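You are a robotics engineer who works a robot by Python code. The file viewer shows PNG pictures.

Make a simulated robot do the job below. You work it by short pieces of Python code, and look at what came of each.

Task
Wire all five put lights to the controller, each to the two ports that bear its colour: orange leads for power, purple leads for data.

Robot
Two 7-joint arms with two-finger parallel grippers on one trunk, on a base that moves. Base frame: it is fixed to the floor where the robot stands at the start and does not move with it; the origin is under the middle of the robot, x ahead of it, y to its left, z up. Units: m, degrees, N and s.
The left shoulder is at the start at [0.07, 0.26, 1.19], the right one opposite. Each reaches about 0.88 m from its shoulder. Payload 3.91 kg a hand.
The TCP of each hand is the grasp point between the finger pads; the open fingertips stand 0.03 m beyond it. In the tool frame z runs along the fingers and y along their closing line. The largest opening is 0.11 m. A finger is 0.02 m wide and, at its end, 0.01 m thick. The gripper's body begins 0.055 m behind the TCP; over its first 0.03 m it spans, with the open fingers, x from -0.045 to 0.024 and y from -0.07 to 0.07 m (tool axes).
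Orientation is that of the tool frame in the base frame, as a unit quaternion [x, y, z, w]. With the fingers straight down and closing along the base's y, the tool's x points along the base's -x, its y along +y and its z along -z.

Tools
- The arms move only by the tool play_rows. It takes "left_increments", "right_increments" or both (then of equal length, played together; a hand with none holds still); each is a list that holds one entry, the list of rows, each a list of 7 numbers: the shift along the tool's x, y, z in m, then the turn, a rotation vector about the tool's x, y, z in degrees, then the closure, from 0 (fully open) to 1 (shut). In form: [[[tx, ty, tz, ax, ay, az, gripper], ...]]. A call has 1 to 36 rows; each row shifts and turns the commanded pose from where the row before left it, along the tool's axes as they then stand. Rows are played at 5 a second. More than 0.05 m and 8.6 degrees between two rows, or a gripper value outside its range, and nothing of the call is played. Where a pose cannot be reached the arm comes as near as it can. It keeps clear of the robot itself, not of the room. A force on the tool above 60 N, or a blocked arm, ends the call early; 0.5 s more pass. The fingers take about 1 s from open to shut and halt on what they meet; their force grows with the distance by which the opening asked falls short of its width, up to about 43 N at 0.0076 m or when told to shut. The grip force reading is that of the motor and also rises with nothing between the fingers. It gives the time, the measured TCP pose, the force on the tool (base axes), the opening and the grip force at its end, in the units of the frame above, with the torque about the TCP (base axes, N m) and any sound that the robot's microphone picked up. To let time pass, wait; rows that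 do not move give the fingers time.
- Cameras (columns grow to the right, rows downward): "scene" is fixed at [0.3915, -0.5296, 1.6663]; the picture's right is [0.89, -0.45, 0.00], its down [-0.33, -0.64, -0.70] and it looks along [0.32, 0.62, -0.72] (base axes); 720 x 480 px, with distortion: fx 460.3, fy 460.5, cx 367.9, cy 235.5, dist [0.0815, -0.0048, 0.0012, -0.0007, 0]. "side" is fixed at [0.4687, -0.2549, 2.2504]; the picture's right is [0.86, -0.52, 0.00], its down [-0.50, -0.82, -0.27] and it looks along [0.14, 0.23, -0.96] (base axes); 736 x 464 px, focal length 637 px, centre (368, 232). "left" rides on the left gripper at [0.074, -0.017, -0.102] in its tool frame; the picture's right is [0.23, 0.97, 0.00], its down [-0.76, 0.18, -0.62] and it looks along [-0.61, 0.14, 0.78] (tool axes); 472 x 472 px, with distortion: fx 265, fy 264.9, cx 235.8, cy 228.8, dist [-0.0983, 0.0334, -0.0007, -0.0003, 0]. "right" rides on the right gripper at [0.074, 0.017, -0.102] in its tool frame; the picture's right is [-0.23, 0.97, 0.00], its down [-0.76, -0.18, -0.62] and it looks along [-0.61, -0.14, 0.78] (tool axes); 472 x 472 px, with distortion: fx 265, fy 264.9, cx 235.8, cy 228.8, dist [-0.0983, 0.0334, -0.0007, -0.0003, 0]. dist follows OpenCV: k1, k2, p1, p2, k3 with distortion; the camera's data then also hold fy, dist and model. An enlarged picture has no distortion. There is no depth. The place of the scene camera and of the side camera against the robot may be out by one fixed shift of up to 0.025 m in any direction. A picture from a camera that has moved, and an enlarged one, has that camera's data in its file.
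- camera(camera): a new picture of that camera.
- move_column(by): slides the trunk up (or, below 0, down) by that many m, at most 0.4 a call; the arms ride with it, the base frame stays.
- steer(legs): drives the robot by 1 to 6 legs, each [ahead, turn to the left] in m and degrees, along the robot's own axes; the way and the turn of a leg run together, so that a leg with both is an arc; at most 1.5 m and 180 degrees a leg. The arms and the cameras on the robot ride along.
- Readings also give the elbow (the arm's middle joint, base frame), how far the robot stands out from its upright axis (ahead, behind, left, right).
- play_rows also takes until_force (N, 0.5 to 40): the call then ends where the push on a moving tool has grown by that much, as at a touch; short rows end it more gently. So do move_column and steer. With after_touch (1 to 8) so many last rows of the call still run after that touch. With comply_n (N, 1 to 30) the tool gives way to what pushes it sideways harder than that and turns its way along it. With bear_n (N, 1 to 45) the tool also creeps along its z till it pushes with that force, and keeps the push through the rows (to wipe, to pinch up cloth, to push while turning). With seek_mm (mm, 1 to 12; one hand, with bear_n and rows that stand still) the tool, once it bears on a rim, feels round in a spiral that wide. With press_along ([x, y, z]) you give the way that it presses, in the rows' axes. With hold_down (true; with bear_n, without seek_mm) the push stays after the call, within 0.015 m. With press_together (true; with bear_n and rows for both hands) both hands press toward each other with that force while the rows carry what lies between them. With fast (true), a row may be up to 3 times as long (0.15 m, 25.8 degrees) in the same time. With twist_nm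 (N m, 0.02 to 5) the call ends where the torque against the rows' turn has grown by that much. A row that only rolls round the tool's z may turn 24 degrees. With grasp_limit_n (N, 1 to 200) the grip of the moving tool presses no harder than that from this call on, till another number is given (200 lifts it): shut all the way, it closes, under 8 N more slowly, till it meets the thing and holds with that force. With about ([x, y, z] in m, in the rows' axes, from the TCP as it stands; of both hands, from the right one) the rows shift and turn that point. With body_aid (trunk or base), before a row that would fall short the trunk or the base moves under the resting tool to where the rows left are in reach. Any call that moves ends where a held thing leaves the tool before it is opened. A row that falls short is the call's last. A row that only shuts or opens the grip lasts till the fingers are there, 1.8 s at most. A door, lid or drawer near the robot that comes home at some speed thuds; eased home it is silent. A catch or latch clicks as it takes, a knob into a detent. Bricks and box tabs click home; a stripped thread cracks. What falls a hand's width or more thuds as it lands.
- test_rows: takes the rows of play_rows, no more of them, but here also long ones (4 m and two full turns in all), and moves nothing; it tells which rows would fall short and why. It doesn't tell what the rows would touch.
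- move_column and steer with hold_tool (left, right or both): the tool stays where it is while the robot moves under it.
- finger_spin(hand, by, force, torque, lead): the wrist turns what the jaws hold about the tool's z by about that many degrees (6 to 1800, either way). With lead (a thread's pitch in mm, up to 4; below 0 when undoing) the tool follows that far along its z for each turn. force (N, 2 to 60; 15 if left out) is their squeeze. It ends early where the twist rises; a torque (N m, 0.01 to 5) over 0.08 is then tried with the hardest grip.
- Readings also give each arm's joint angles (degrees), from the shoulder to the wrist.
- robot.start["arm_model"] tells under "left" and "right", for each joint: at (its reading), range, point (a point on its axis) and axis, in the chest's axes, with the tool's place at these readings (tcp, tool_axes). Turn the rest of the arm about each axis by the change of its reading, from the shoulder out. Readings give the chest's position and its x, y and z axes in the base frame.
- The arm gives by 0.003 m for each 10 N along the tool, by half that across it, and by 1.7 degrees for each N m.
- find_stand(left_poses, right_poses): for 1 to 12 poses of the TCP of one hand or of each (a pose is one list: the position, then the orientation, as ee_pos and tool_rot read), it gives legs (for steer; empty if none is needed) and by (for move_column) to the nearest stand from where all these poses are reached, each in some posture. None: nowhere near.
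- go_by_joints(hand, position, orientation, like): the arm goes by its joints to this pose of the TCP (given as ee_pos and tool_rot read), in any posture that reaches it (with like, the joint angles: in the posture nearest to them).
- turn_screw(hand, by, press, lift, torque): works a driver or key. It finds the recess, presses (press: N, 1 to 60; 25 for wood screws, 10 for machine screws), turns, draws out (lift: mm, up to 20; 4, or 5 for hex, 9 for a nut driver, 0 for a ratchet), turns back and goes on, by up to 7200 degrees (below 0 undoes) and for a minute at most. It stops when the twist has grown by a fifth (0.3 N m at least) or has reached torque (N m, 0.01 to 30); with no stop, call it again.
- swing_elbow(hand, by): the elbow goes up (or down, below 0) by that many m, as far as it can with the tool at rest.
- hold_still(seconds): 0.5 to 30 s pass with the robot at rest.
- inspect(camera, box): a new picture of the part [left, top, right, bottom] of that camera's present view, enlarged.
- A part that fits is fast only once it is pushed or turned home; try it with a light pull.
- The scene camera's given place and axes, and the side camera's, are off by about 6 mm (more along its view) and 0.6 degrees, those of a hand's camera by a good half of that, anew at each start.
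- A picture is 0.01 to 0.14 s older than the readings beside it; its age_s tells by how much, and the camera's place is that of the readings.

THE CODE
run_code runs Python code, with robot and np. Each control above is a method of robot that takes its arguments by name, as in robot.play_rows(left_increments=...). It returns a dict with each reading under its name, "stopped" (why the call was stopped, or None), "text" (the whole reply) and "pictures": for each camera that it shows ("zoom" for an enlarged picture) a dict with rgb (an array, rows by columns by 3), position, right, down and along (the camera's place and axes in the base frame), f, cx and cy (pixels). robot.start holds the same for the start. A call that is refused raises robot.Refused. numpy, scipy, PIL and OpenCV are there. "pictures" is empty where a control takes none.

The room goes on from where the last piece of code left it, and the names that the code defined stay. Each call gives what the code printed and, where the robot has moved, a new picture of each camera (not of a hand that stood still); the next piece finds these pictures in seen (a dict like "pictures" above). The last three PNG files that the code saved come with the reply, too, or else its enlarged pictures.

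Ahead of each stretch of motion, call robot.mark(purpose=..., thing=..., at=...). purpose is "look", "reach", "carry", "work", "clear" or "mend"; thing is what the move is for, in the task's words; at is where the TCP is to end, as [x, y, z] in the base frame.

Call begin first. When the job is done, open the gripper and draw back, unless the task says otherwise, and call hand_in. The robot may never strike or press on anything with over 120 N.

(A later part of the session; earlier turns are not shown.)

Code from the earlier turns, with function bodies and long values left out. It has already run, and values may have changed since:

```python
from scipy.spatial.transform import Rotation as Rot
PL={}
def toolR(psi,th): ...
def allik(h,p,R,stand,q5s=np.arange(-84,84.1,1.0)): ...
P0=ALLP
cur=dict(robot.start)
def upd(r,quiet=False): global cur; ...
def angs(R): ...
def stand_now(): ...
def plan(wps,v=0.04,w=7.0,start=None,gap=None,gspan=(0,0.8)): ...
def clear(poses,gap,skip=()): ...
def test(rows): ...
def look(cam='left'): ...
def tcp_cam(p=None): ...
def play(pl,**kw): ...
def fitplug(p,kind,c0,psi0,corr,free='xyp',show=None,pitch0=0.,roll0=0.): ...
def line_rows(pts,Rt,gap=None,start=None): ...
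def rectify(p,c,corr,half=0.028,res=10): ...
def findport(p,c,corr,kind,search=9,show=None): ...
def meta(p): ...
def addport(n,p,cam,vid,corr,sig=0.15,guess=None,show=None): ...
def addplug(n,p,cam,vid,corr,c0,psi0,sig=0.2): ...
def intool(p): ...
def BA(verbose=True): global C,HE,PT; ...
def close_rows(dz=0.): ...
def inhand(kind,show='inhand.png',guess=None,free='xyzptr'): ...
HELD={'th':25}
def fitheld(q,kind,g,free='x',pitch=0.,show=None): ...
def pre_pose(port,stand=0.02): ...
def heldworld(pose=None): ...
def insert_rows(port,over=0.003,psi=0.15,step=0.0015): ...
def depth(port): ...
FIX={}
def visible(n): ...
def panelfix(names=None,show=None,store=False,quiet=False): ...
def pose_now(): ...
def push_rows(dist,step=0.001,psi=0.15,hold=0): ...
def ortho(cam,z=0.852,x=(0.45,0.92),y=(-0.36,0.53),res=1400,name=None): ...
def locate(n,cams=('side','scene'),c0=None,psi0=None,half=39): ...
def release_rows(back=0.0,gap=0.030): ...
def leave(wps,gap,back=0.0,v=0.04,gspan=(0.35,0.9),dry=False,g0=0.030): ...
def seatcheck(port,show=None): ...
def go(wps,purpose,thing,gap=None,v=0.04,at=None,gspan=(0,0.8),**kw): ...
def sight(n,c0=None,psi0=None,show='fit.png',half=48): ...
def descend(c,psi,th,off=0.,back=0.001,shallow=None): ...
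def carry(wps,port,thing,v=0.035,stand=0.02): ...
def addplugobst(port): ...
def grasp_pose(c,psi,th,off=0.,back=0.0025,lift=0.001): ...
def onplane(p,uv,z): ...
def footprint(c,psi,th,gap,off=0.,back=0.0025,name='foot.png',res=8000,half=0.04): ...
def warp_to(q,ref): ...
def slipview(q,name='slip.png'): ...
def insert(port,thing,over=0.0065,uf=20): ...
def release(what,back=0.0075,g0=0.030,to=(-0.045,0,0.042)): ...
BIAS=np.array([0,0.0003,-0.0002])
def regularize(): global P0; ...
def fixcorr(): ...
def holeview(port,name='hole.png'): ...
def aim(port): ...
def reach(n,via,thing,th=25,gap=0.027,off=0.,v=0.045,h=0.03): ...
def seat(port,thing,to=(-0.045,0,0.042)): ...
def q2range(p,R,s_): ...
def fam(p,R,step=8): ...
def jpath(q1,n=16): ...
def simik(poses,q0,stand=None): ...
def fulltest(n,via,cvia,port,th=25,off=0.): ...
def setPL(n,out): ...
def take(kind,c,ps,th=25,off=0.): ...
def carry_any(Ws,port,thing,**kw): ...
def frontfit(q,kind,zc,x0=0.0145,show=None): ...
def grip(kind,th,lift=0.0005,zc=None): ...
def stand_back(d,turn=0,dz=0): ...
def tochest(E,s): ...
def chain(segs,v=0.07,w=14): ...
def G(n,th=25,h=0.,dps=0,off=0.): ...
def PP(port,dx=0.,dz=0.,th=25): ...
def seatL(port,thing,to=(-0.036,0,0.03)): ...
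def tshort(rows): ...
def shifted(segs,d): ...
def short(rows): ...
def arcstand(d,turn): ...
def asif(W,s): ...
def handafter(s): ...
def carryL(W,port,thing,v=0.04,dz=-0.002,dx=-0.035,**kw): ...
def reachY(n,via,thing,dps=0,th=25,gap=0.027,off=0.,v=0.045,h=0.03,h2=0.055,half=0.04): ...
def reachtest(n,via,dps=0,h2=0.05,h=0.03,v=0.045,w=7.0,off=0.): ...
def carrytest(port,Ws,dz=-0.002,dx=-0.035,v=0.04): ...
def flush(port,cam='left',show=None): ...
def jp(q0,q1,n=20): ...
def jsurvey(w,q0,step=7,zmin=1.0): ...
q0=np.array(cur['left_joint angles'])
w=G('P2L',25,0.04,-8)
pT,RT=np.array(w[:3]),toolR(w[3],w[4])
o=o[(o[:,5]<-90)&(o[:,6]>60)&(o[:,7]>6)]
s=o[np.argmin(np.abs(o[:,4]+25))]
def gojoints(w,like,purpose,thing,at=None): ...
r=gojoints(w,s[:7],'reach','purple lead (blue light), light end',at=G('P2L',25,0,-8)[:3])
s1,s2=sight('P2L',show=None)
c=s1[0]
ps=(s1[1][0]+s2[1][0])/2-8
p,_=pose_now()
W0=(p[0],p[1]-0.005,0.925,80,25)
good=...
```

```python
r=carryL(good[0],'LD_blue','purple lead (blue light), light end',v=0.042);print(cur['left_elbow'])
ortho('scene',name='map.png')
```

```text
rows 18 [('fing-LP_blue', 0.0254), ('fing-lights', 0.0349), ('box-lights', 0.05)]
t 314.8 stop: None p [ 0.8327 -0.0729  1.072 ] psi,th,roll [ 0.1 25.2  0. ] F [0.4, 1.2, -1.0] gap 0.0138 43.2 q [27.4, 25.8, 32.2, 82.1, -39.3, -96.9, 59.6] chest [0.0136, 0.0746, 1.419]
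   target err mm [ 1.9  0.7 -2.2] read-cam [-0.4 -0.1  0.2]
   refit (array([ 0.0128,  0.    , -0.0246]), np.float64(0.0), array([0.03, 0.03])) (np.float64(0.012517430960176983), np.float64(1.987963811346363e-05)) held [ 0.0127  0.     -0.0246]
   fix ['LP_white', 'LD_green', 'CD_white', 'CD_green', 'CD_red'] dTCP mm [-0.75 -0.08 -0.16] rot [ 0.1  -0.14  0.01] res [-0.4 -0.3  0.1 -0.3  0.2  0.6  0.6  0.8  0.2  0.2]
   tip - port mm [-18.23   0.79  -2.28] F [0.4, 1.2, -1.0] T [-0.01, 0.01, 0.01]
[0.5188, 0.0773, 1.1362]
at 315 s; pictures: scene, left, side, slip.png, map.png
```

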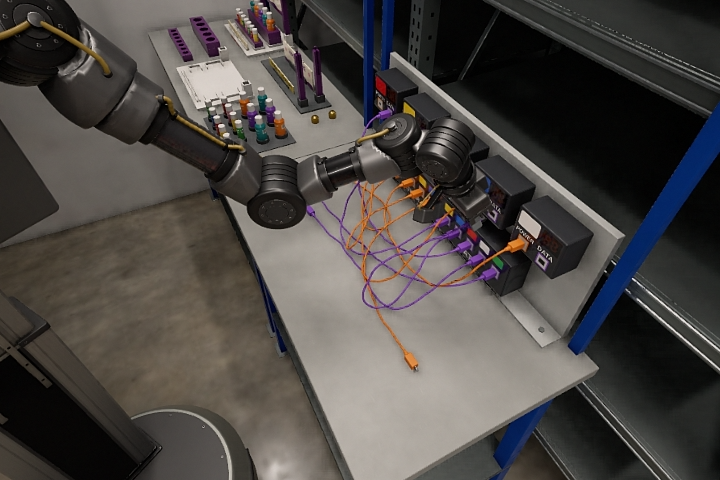

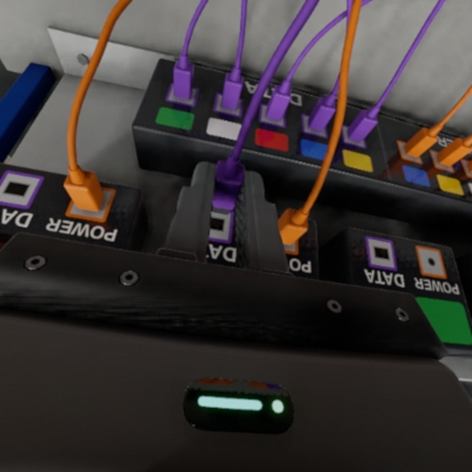

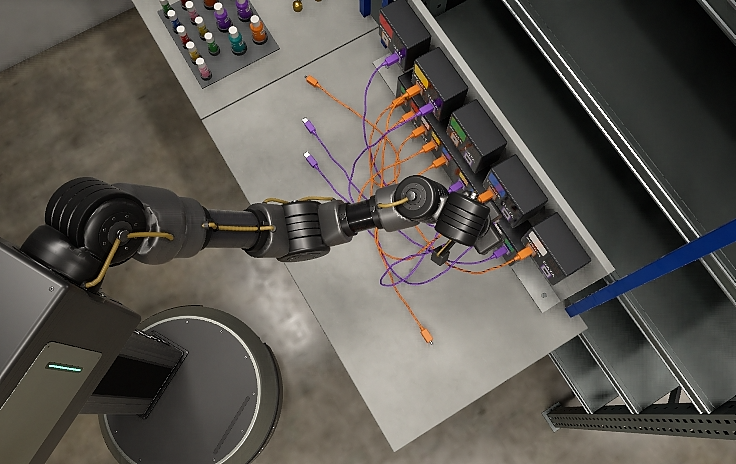

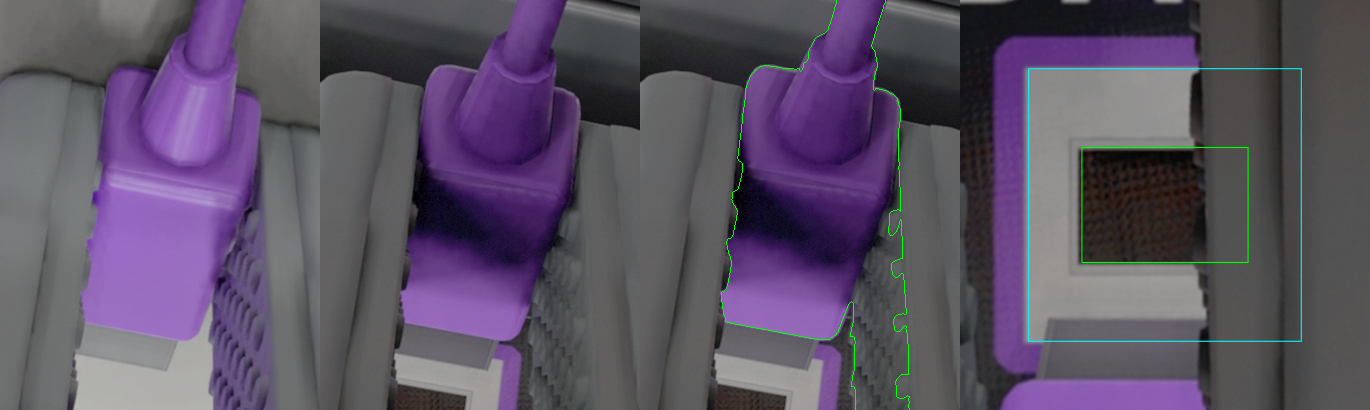

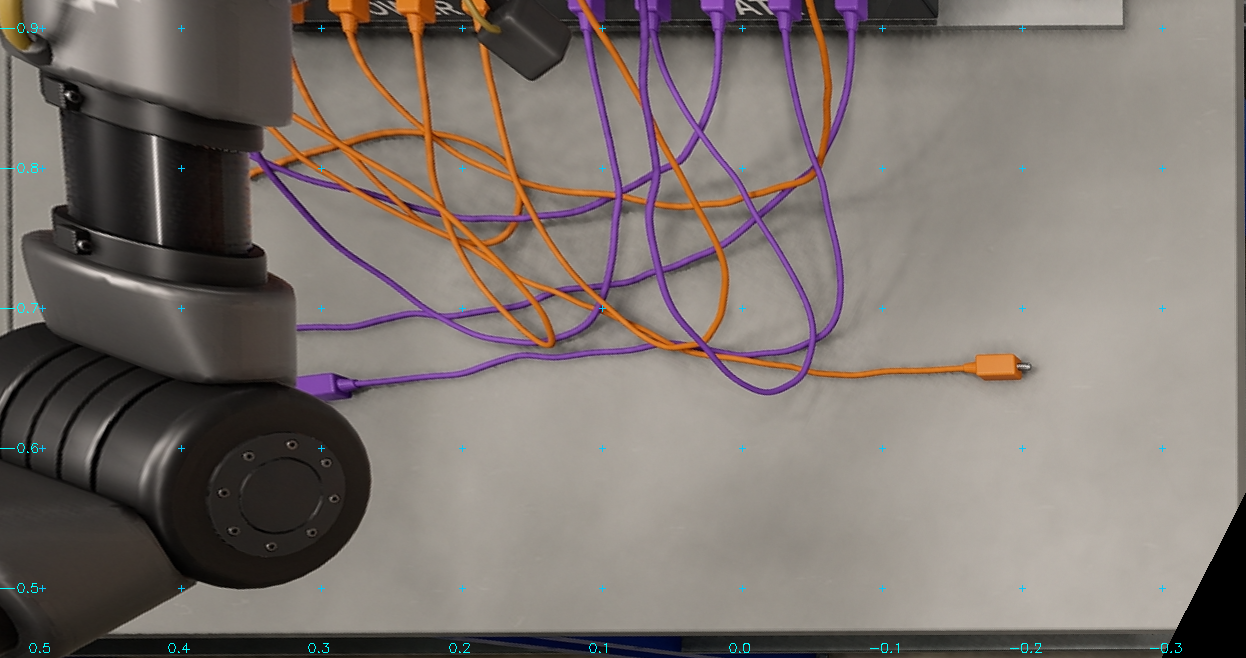

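```python
P0['LD_blue']=P0['LD_blue']+[0,0.00015,0]
seatL('LD_blue','purple lead (blue light), light end')
ortho('side',name='map.png')
```

```text
t 318.3 stop: None p [ 0.8633 -0.073   1.0746] psi,th,roll [ 0.2 23.9  0.2] F [-10.7, 3.9, -1.0] gap 0.0138 43.5 q [31.5, 30.1, 29.0, 72.5, -37.4, -93.0, 58.7] chest [0.0125, 0.0763, 1.4194]
   | heard: snap
   target err mm [-5.5  0.2  0.5] read-cam [0.1 0.3 0.2]
   tip - port mm [11.89 -0.26 -0.28] F [-10.7, 3.9, -1.0] T [0.12, 0.31, 0.08]
t 320.5 stop: None p [ 0.8249 -0.0739  1.1059] psi,th,roll [ 0.2 24.7 -0.1] F [-0.1, 0.0, -0.2] gap 0.0268 0.0 q [31.5, 22.9, 37.3, 85.8, -44.8, -104.3, 59.1] chest [0.0133, 0.074, 1.4192]
   target err mm [-0.2  0.1  1.3] read-cam [-0.2 -0.5 -0.1]
at 321 s; pictures: scene, left, side, slip.png, seat.png, map.png
```

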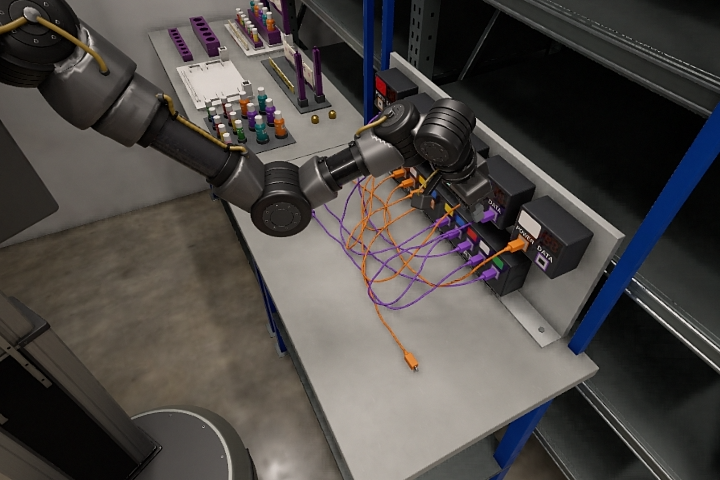

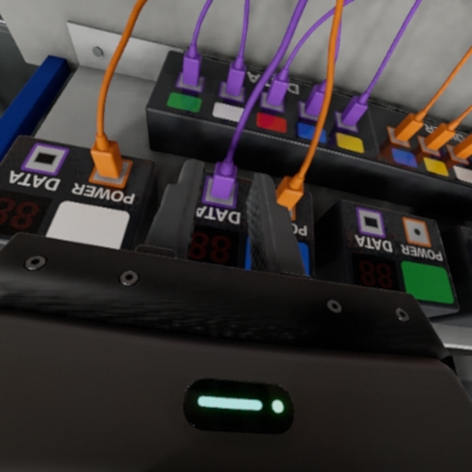

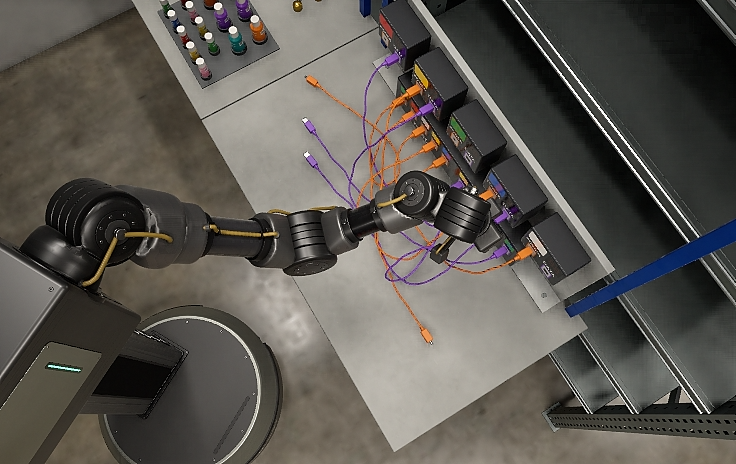

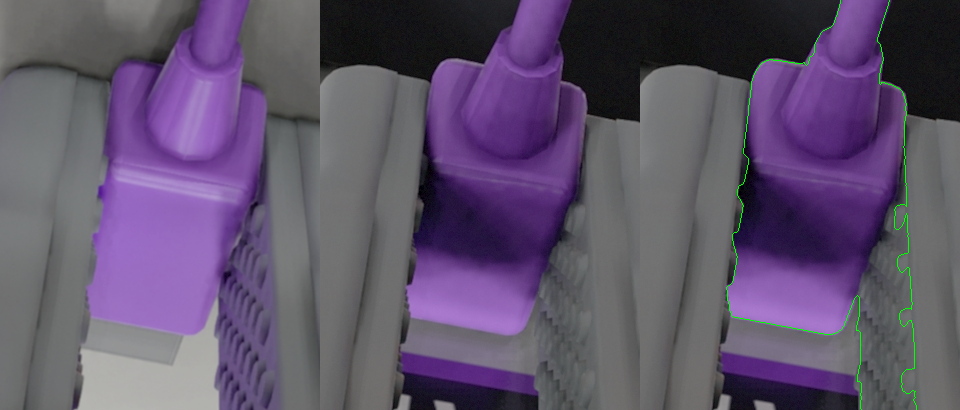

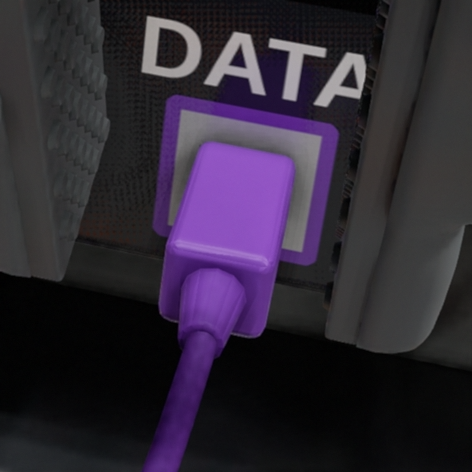

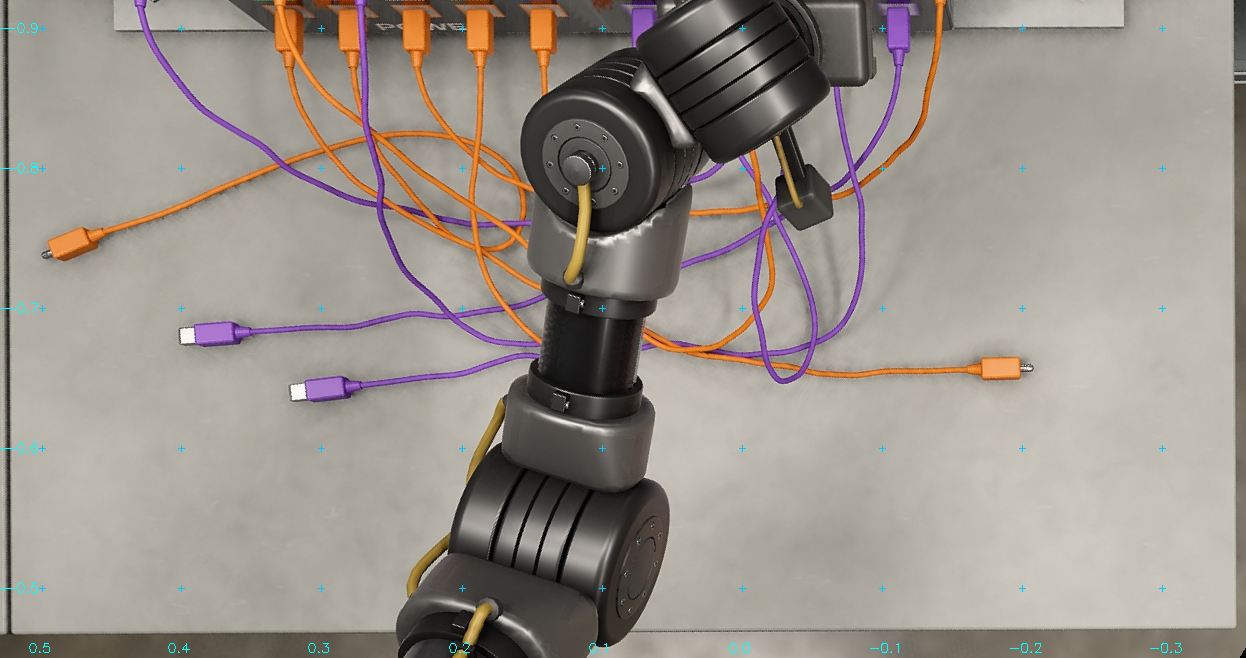

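```python
o=locate('O3R');setPL('O3R',o);print(PL['O3R'])
vias=[[(0.775,-0.11,1.10,0,25),(0.70,-0.19,1.02,-10,25),(0.655,-0.20,0.945,-40,25)],[(0.775,-0.11,1.10,0,25),(0.70,-0.19,1.02,0,25),(0.65,-0.21,0.94,-20,25)]]
for via in vias:
    for dps in (0,12): print(via[2],dps,reachtest('O3R',via,dps,h2=0.04))
via=vias[0];dps=12
for cv in ([(0.60,-0.12,0.91,-50,25),(0.52,-0.01,0.92,-20,25),(0.57,0.09,0.99,0,25),(0.70,0.11,1.05,0,25)],[(0.60,-0.12,0.91,-35,25),(0.53,-0.01,0.92,0,25),(0.58,0.09,0.98,10,25),(0.70,0.11,1.05,0,25)]):
    rows,poses,ends=chain([via+[G('O3R',25,0.03,dps),G('O3R',25,0,dps)],[G('O3R',25,0.025,dps)]+cv+[PP('LP_green',-0.06,-0.004),PP('LP_green',0.005)],[PP('LP_green',-0.04,0.03)]],v=0.06,w=10);print(ends,short(rows))
```

```text
O3R side [ 0.6567 -0.185   0.857 ] -88.7 0.24
   O3R scene [ 0.6563 -0.1852  0.857 ] -86.4 0.32
(array([ 0.6565, -0.1851,  0.857 ]), -87.52541946292232)
(0.655, -0.2, 0.945, -40, 25) 0 (17, 'OK')
(0.655, -0.2, 0.945, -40, 25) 12 (15, 'OK')
(0.65, -0.21, 0.94, -20, 25) 0 (18, 'OK')
(0.65, -0.21, 0.94, -20, 25) 12 (17, 'OK')
[11, 26, 29] OK
[11, 27, 30] OK
at 321 s; pictures: scene, side, 1266_zoom.png, 1268_zoom.png
```

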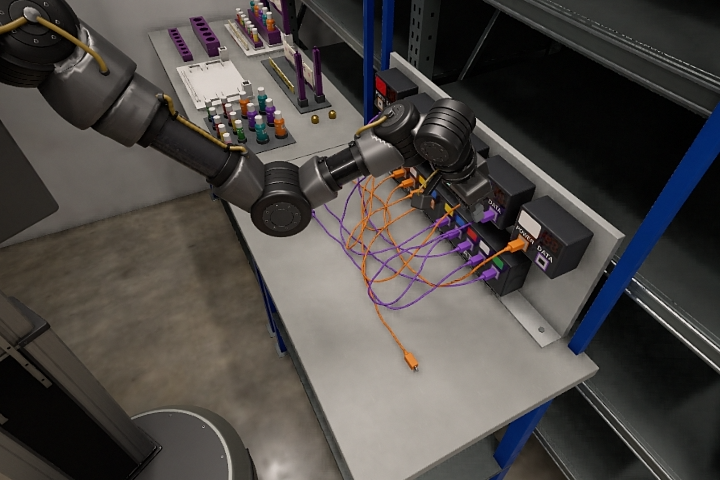

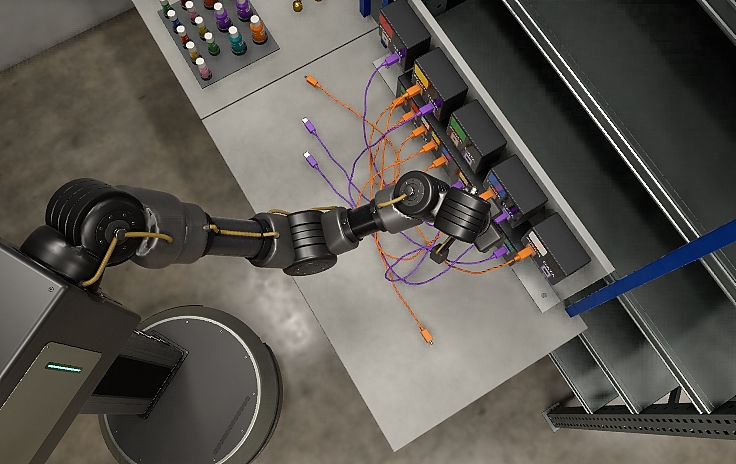

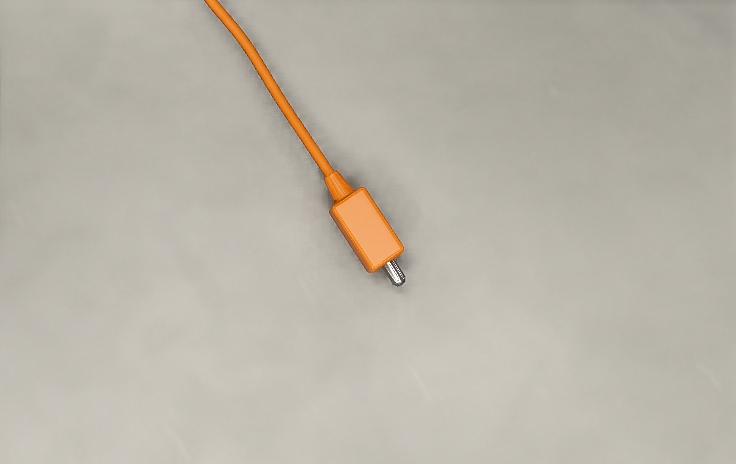

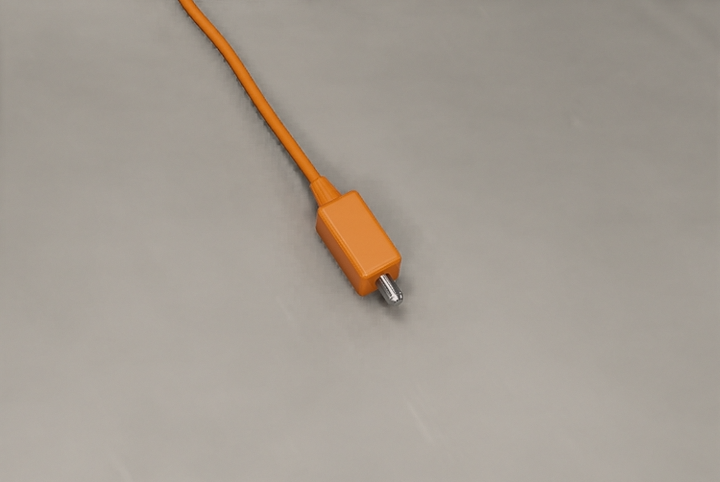

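```python
c,ps=reachY('O3R',vias[0],'orange lead (green light), light end',dps=12,gap=0.03,h=0.03,h2=0.04);print(c,ps,cur['left_elbow'])
ortho('side',name='map.png')
```

```text
clear [('fing-table', 0.0298), ('fing-LD_blue', 0.0321)]
t 323.9 stop: None p [ 0.652  -0.1701  0.911 ] psi,th,roll [-75.3  25.2  -0.1] F [0.2, 0.9, 0.0] gap 0.0298 0.1 q [13.7, 24.1, 16.2, 78.7, -69.0, -55.5, 38.1] chest [0.0133, 0.0743, 1.4189]
   target err mm [-0.7  0.3 -0.4] read-cam [-0.7 -0.2  0.5]
   sight O3R [ 0.6569 -0.1843  0.857 ] -90.5 0.23 | free z [ 0.6552 -0.1798  0.8608] -88.1 0.06
[ 0.6569 -0.1843  0.857 ] -77.29668371836338 [0.4683, 0.1248, 1.0948]
at 324 s; pictures: scene, left, side, foot.png, map.png
```

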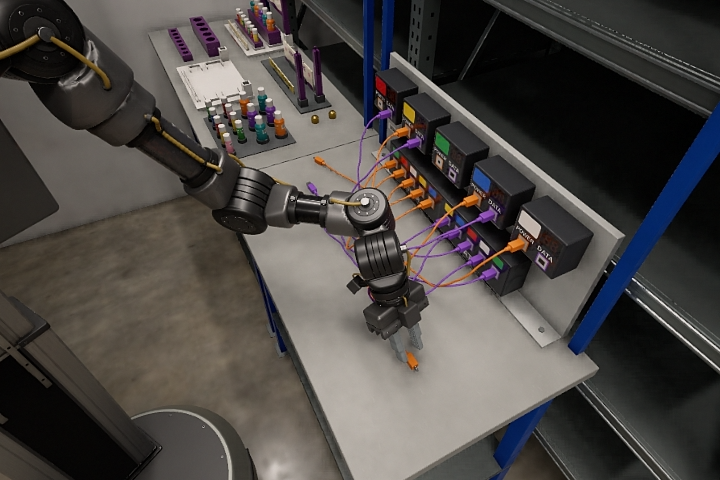

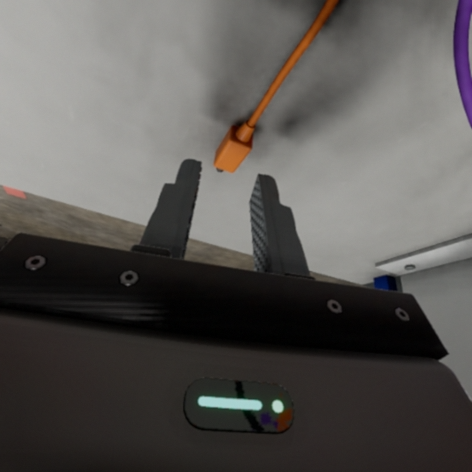

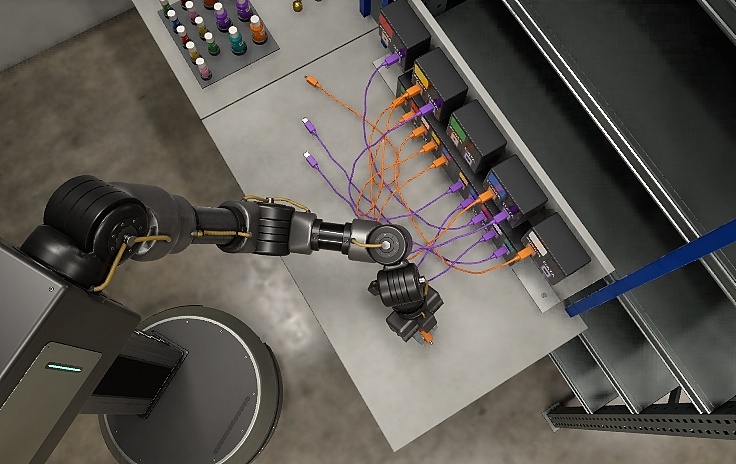

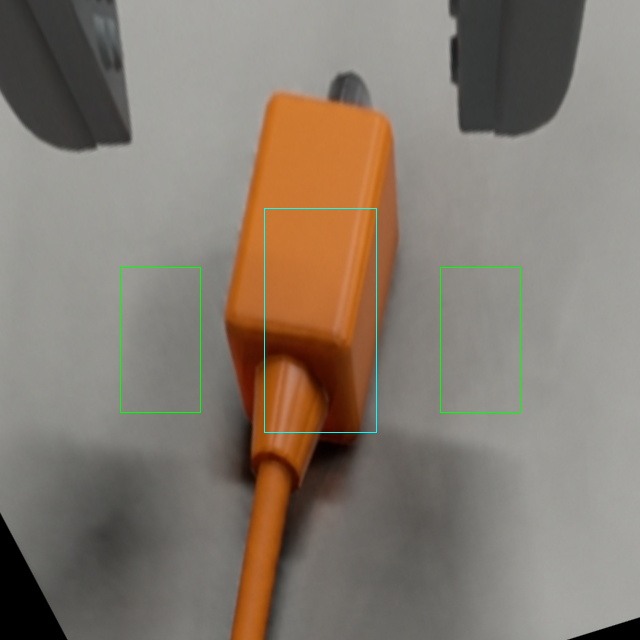

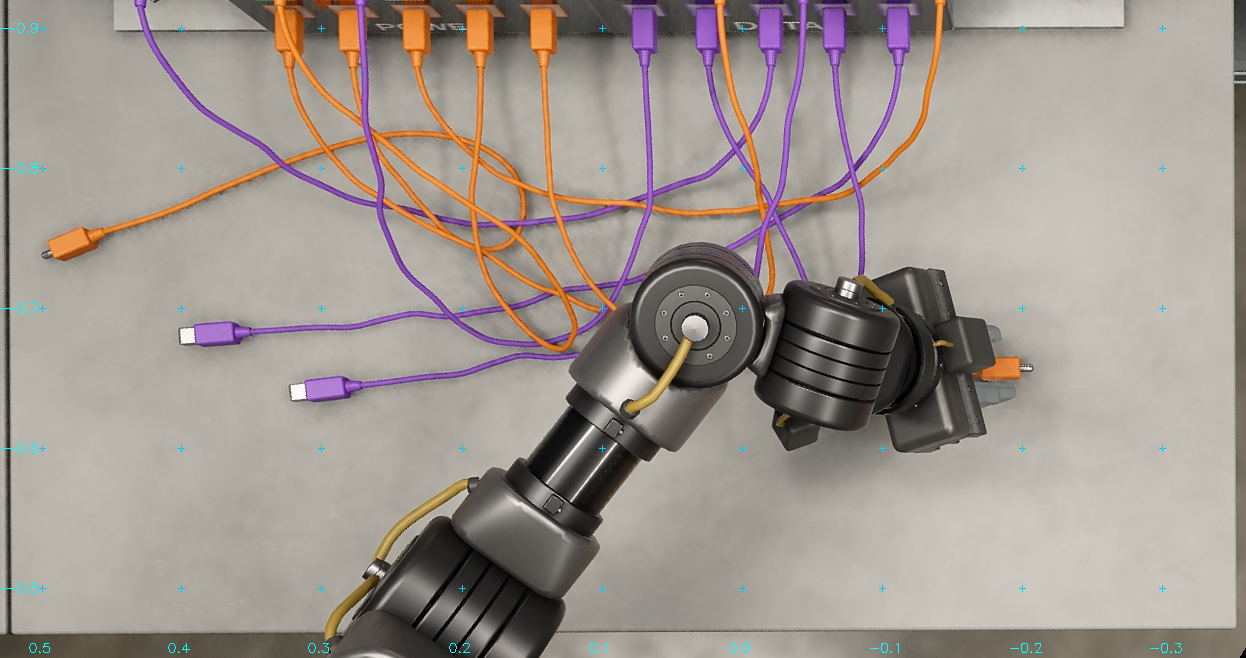

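```python
take('O',c,ps+1)
p,_=pose_now();W0=(p[0]-0.004,p[1]+0.003,0.905,-74,25)
good=carrytest('LP_green',[[W0,(0.585,-0.115,0.905,-55,25),(0.51,0.01,0.915,-25,25),(0.56,0.10,0.99,0,25),(0.70,0.115,1.06,0,25)],
 [W0,(0.585,-0.115,0.905,-40,25),(0.52,0.01,0.915,0,25),(0.57,0.10,0.99,8,25),(0.70,0.115,1.06,0,25)]],v=0.042)
for W in good:
    pl=plan(W+[PP('LP_green',-0.07),PP('LP_green',-0.03)],v=0.042);print([round(float(np.linalg.norm(heldworld(q_)[0]-heldworld(q_)[1][:,0]*0.049-[0.848,0.293,0.925])),3) for q_ in pl[1]])
```

```text
t 326.8 stop: stopped in row 12 (left hand): the force on the tool changed by as much as was asked; the commanded pose now lies on the row's line, as far along as the tool got p [ 0.6527 -0.1731  0.8812] psi,th,roll [-76.3  25.2  -0.1] F [-0.2, 0.4, 0.4] gap 0.0298 0.3 q [13.1, 24.3, 12.9, 73.6, -60.1, -51.8, 30.0] chest [0.0129, 0.0742, 1.4189]
   target err mm [-1.  -2.1  3.4] read-cam [-0.1 -0.5  0.2]
   height over plan mm -0.3
t 328.4 stop: None p [ 0.6512 -0.1726  0.8813] psi,th,roll [-76.2  25.2  -0.1] F [-0.4, 0.5, 1.0] gap 0.0135 42.5 q [12.9, 24.2, 12.9, 74.0, -60.2, -51.9, 30.1] chest [0.013, 0.0743, 1.4189]
   in hand [ 0.0114  0.     -0.0246] [0.   0.61] front 0.0108 0.0001 gap 0.0135
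19 3 4 row 14, 15, 16, 17, 18, 23, 24, 25, 26 (row 14: the arm would meet the robot's body; short by 0.009 m and 0.0 degrees
22 3 4 row 18, 19, 20, 21, 26, 27, 28, 29 (row 18: the arm would meet the robot's body; short by 0.036 m and 1.0 degrees
at 328 s; pictures: scene, left, side, inhand.png
```

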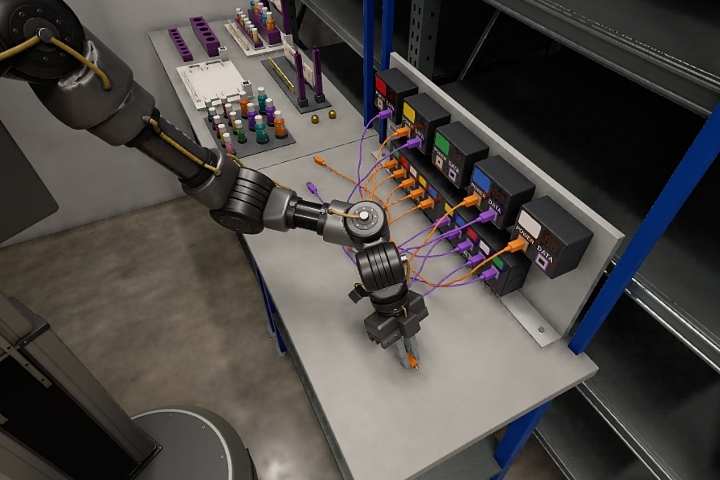

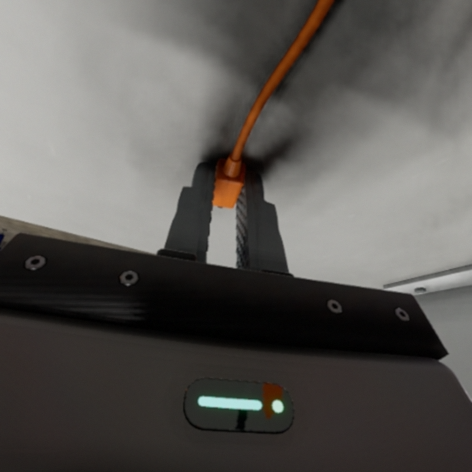

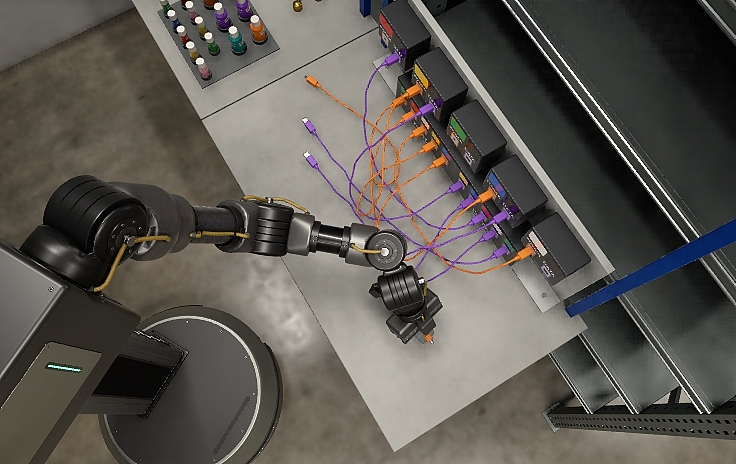

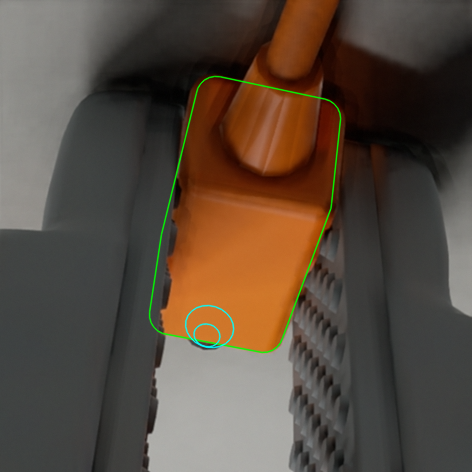

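```python
Ws=[]
for a_,b_,c_,d_ in ((-55,-25,0,0),(-65,-50,-25,-8),(-70,-60,-45,-20),(-35,5,20,10),(-55,-20,15,20)):
    for z3,z4 in ((0.96,1.03),(0.99,1.06)):
        Ws.append([W0,(0.585,-0.115,0.905,a_,25),(0.52,0.01,0.915,b_,25),(0.58,0.10,z3,c_,25),(0.70,0.115,z4,d_,25)])
good=carrytest('LP_green',Ws,v=0.042)
```

```text
19 3 4 OK
19 3 4 row 14, 15, 16, 17, 24, 25, 26 (row 14: the arm would meet the robot's body; short by 0.007 m and 0.0 degrees
17 3 4 OK
17 3 4 OK
17 3 4 OK
17 3 4 OK
23 3 4 OK
23 3 4 OK
21 3 4 OK
21 3 4 OK
at 328 s; pictures: scene, side
```

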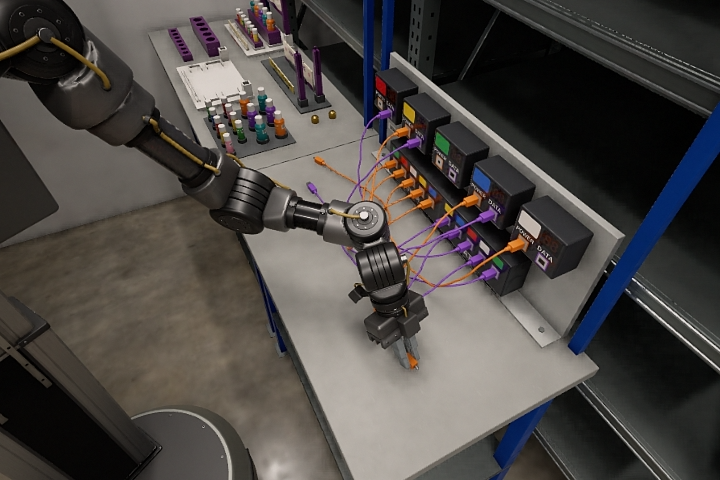

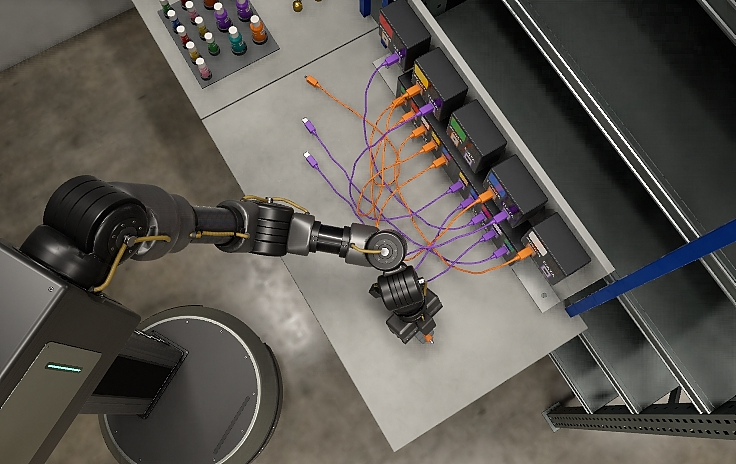

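```python
W=Ws[3];pl=plan(W+[PP('LP_green',-0.07),PP('LP_green',-0.03)],v=0.042);d=[round(float(np.linalg.norm(heldworld(q_)[0]-heldworld(q_)[1][:,0]*0.049-[0.848,0.293,0.925])),3) for q_ in pl[1]];print(d);assert max(d)<0.505
r=carryL(W,'LP_green','orange lead (green light), light end',v=0.042);print(cur['left_elbow'])
ortho('scene',name='map.png')
```

```text
[0.493, 0.484, 0.473, 0.46, 0.447, 0.429, 0.406, 0.381, 0.354, 0.326, 0.301, 0.279, 0.26, 0.244, 0.232, 0.225, 0.222]
   rows 17 [('fing-lights', 0.0311), ('box-lights', 0.0468), ('rail-lights', 0.0565)]
t 332.3 stop: None p [0.8398 0.1082 1.0752] psi,th,roll [-0.5 24.9  0.1] F [-0.7, 0.3, 0.0] gap 0.0135 43.1 q [-39.2, 92.5, 14.7, 90.6, -53.6, -20.3, 150.3] chest [0.0132, 0.0744, 1.4195]
   target err mm [ 5.2 -3.6  1. ] read-cam [ 0.1 -0.2 -0. ]
   refit (array([ 0.0112,  0.    , -0.0246]), np.float64(0.0), array([-0.02, -0.04])) (np.float64(0.01059070208835556), np.float64(3.6547581819331274e-05)) held [ 0.0114  0.     -0.0246]
   fix ['LD_green', 'LD_yellow', 'LP_blue', 'LP_yellow', 'CP_blue', 'CD_yellow'] dTCP mm [-0.63  0.18 -0.1 ] rot [ 0.08 -0.23  0.08] res [-0.3 -0.1 -0.  -0.1 -0.9 -0.1  0.1 -0.3  1.1  1.3  0.8  0.9]
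   tip - port mm [-15.5   -3.38   0.97] F [-0.7, 0.3, 0.0] T [0.01, 0.0, 0.03]
[0.6239, 0.2919, 1.4199]
at 332 s; pictures: scene, left, side, slip.png, map.png
```

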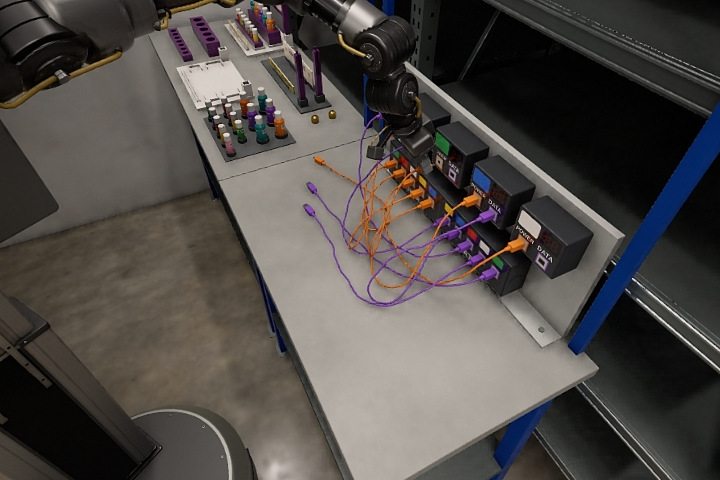

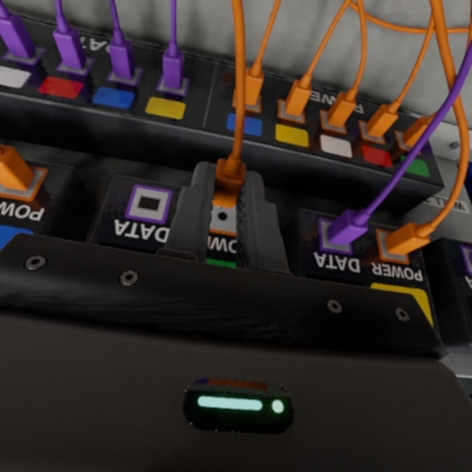

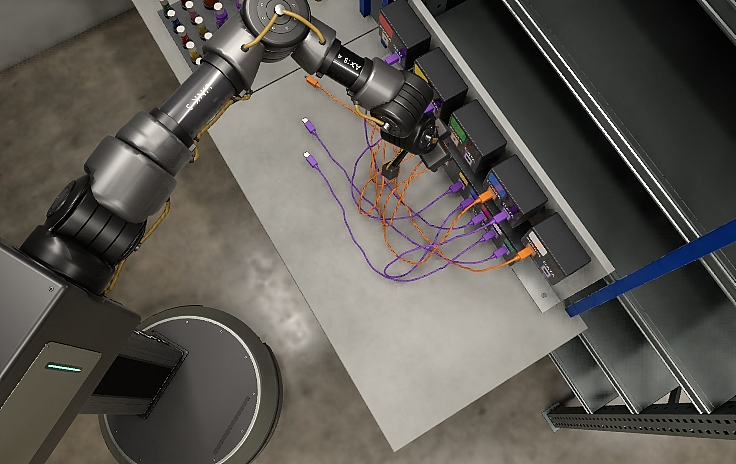

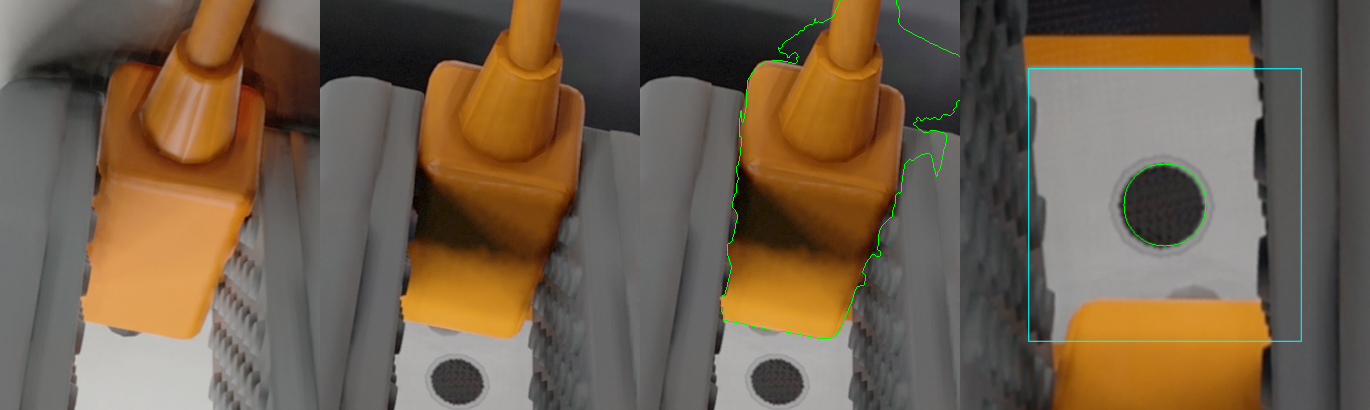

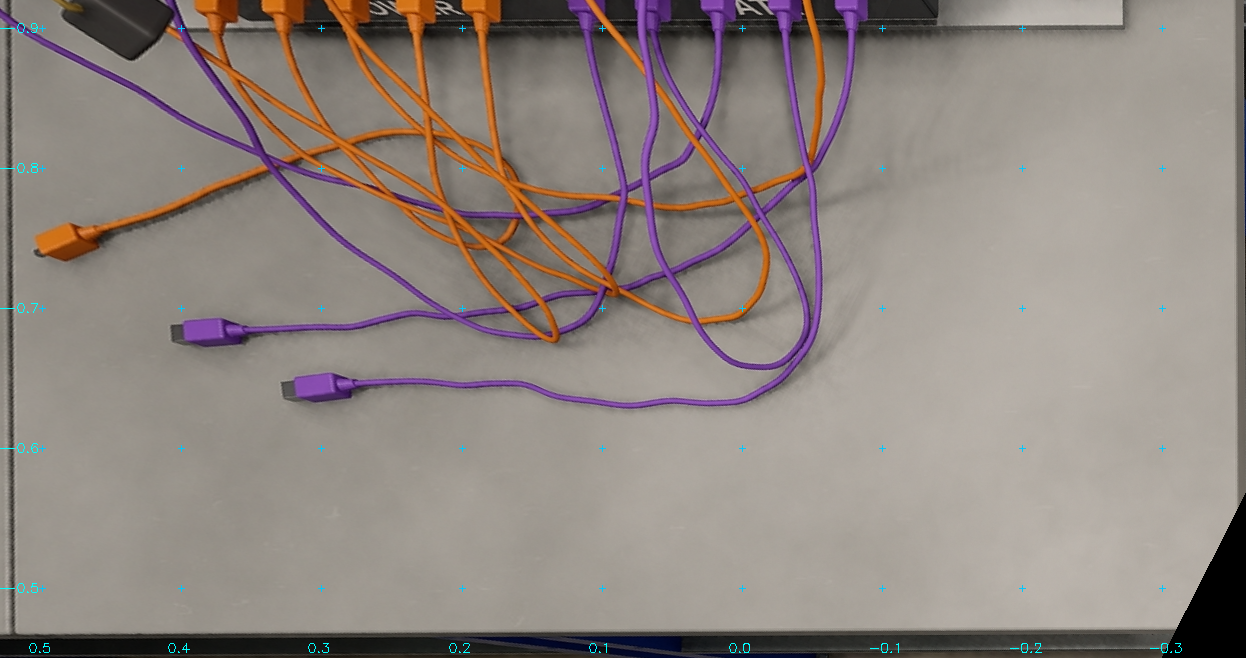

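```python
print('before',FIX['pose'][0],cur['left_joint angles'])
r=robot.camera(camera='left');print({k:v for k,v in r.items() if k not in('pictures','text')})
look();print(tcp_cam()[0]);panelfix();depth(P0['LP_green']);print(pre_pose('LP_green'))
```

```text
before [0.8391 0.1086 1.0751] [-39.2, 92.5, 14.7, 90.6, -53.6, -20.3, 150.3]
{'stopped': None, 'taken': ''}
[0.8398 0.1084 1.0752]
   fix ['LD_green', 'LD_yellow', 'LP_blue', 'LP_yellow', 'CP_blue', 'CD_yellow'] dTCP mm [-0.63  0.18 -0.1 ] rot [ 0.08 -0.23  0.08] res [-0.3 -0.1 -0.1 -0.1 -0.9 -0.1  0.1 -0.3  1.1  1.3  0.8  0.9]
   tip - port mm [-15.5   -3.38   0.97] F [-0.7, 0.3, 0.0] T [0.01, 0.0, 0.03]
[0.8347 0.1118 1.0742]
at 332 s; pictures: 1339_zoom.png, 1340_zoom.png, 1341_zoom.png
```

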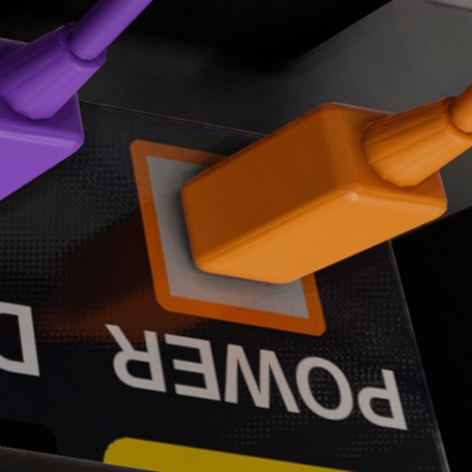

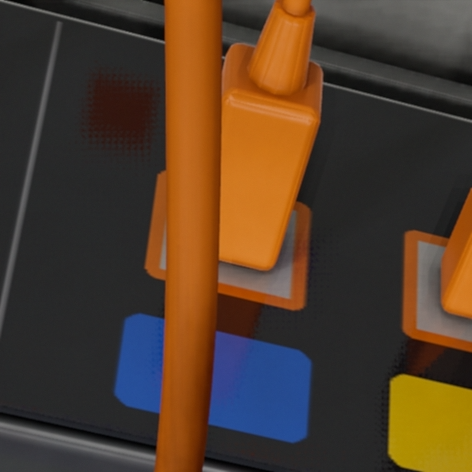

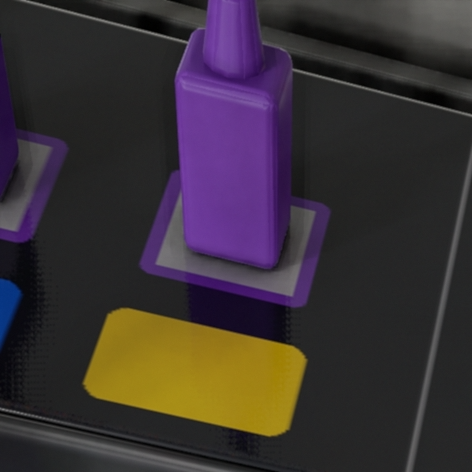

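```python
def lineup(port,thing,d=0.006):
    Rt=toolR(0.15,HELD['th']);tip,_=heldworld((np.zeros(3),Rt));p,_=pose_now();t=P0[port]+BIAS-tip-[d,0,0]
    pts=[p+(t-p)*[0.4,0.75,0.75],p+(t-p)*[0.8,1,1],t];pl=line_rows(pts,Rt)
    robot.mark(purpose='carry',thing=thing,at=[float(x) for x in t]);play(pl);panelfix();depth(P0[port])
HELD['c'][0]=0.0113
lineup('LP_green','orange lead (green light), light end')
e=heldworld()[0]-P0['LP_green'];assert abs(e[1])<0.002 and abs(e[2])<0.002 and e[0]<-0.003
seatL('LP_green','orange lead (green light), light end')
ortho('side',name='map.png')
```

```text
t 333.4 stop: None p [0.8485 0.113  1.073 ] psi,th,roll [ 0.3 24.8  0.1] F [0.1, 0.4, 0.5] gap 0.0135 42.7 q [-40.8, 93.6, 14.1, 88.5, -51.4, -18.5, 150.3] chest [0.0133, 0.0738, 1.4195]
   target err mm [-0.3  1.  -1. ] read-cam [ 0.2 -0.1  0.5]
   fix ['LD_green', 'LD_yellow', 'LP_yellow', 'CP_blue', 'CD_yellow', 'CP_yellow'] dTCP mm [-0.48 -0.33  0.43] rot [ 0.08 -0.29  0.05] res [-0.9 -0.2  0.3 -0.  -0.1 -0.4  0.9  0.9  0.5  0.5  0.1  0.5]
   tip - port mm [-6.88  1.34 -1.12] F [0.1, 0.4, 0.5] T [-0.01, 0.02, 0.0]
t 335.9 stop: None p [0.8641 0.1128 1.0746] psi,th,roll [ 0.1 24.  -0.2] F [-10.3, -1.5, -0.8] gap 0.0135 42.8 q [-46.2, 97.8, 14.2, 83.9, -46.6, -12.1, 150.8] chest [0.0124, 0.0739, 1.4201]
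   | heard: snap
   target err mm [-4.7  0.7  0.6] read-cam [-0.6  0.4 -0.3]
   tip - port mm [8.5  0.32 0.02] F [-10.3, -1.5, -0.8] T [0.0, 0.27, -0.05]
t 338.1 stop: None p [0.825  0.1124 1.1019] psi,th,roll [ 0.1 24.7 -0.3] F [0.3, 0.1, 0.2] gap 0.0267 0.0 q [-29.8, 82.5, 24.7, 93.9, -71.6, -27.8, 146.9] chest [0.0138, 0.0746, 1.4206]
   target err mm [-0.6  0.3 -2.8] read-cam [-0.1  0.3  0.4]
at 338 s; pictures: scene, left, side, slip.png, seat.png, map.png
```

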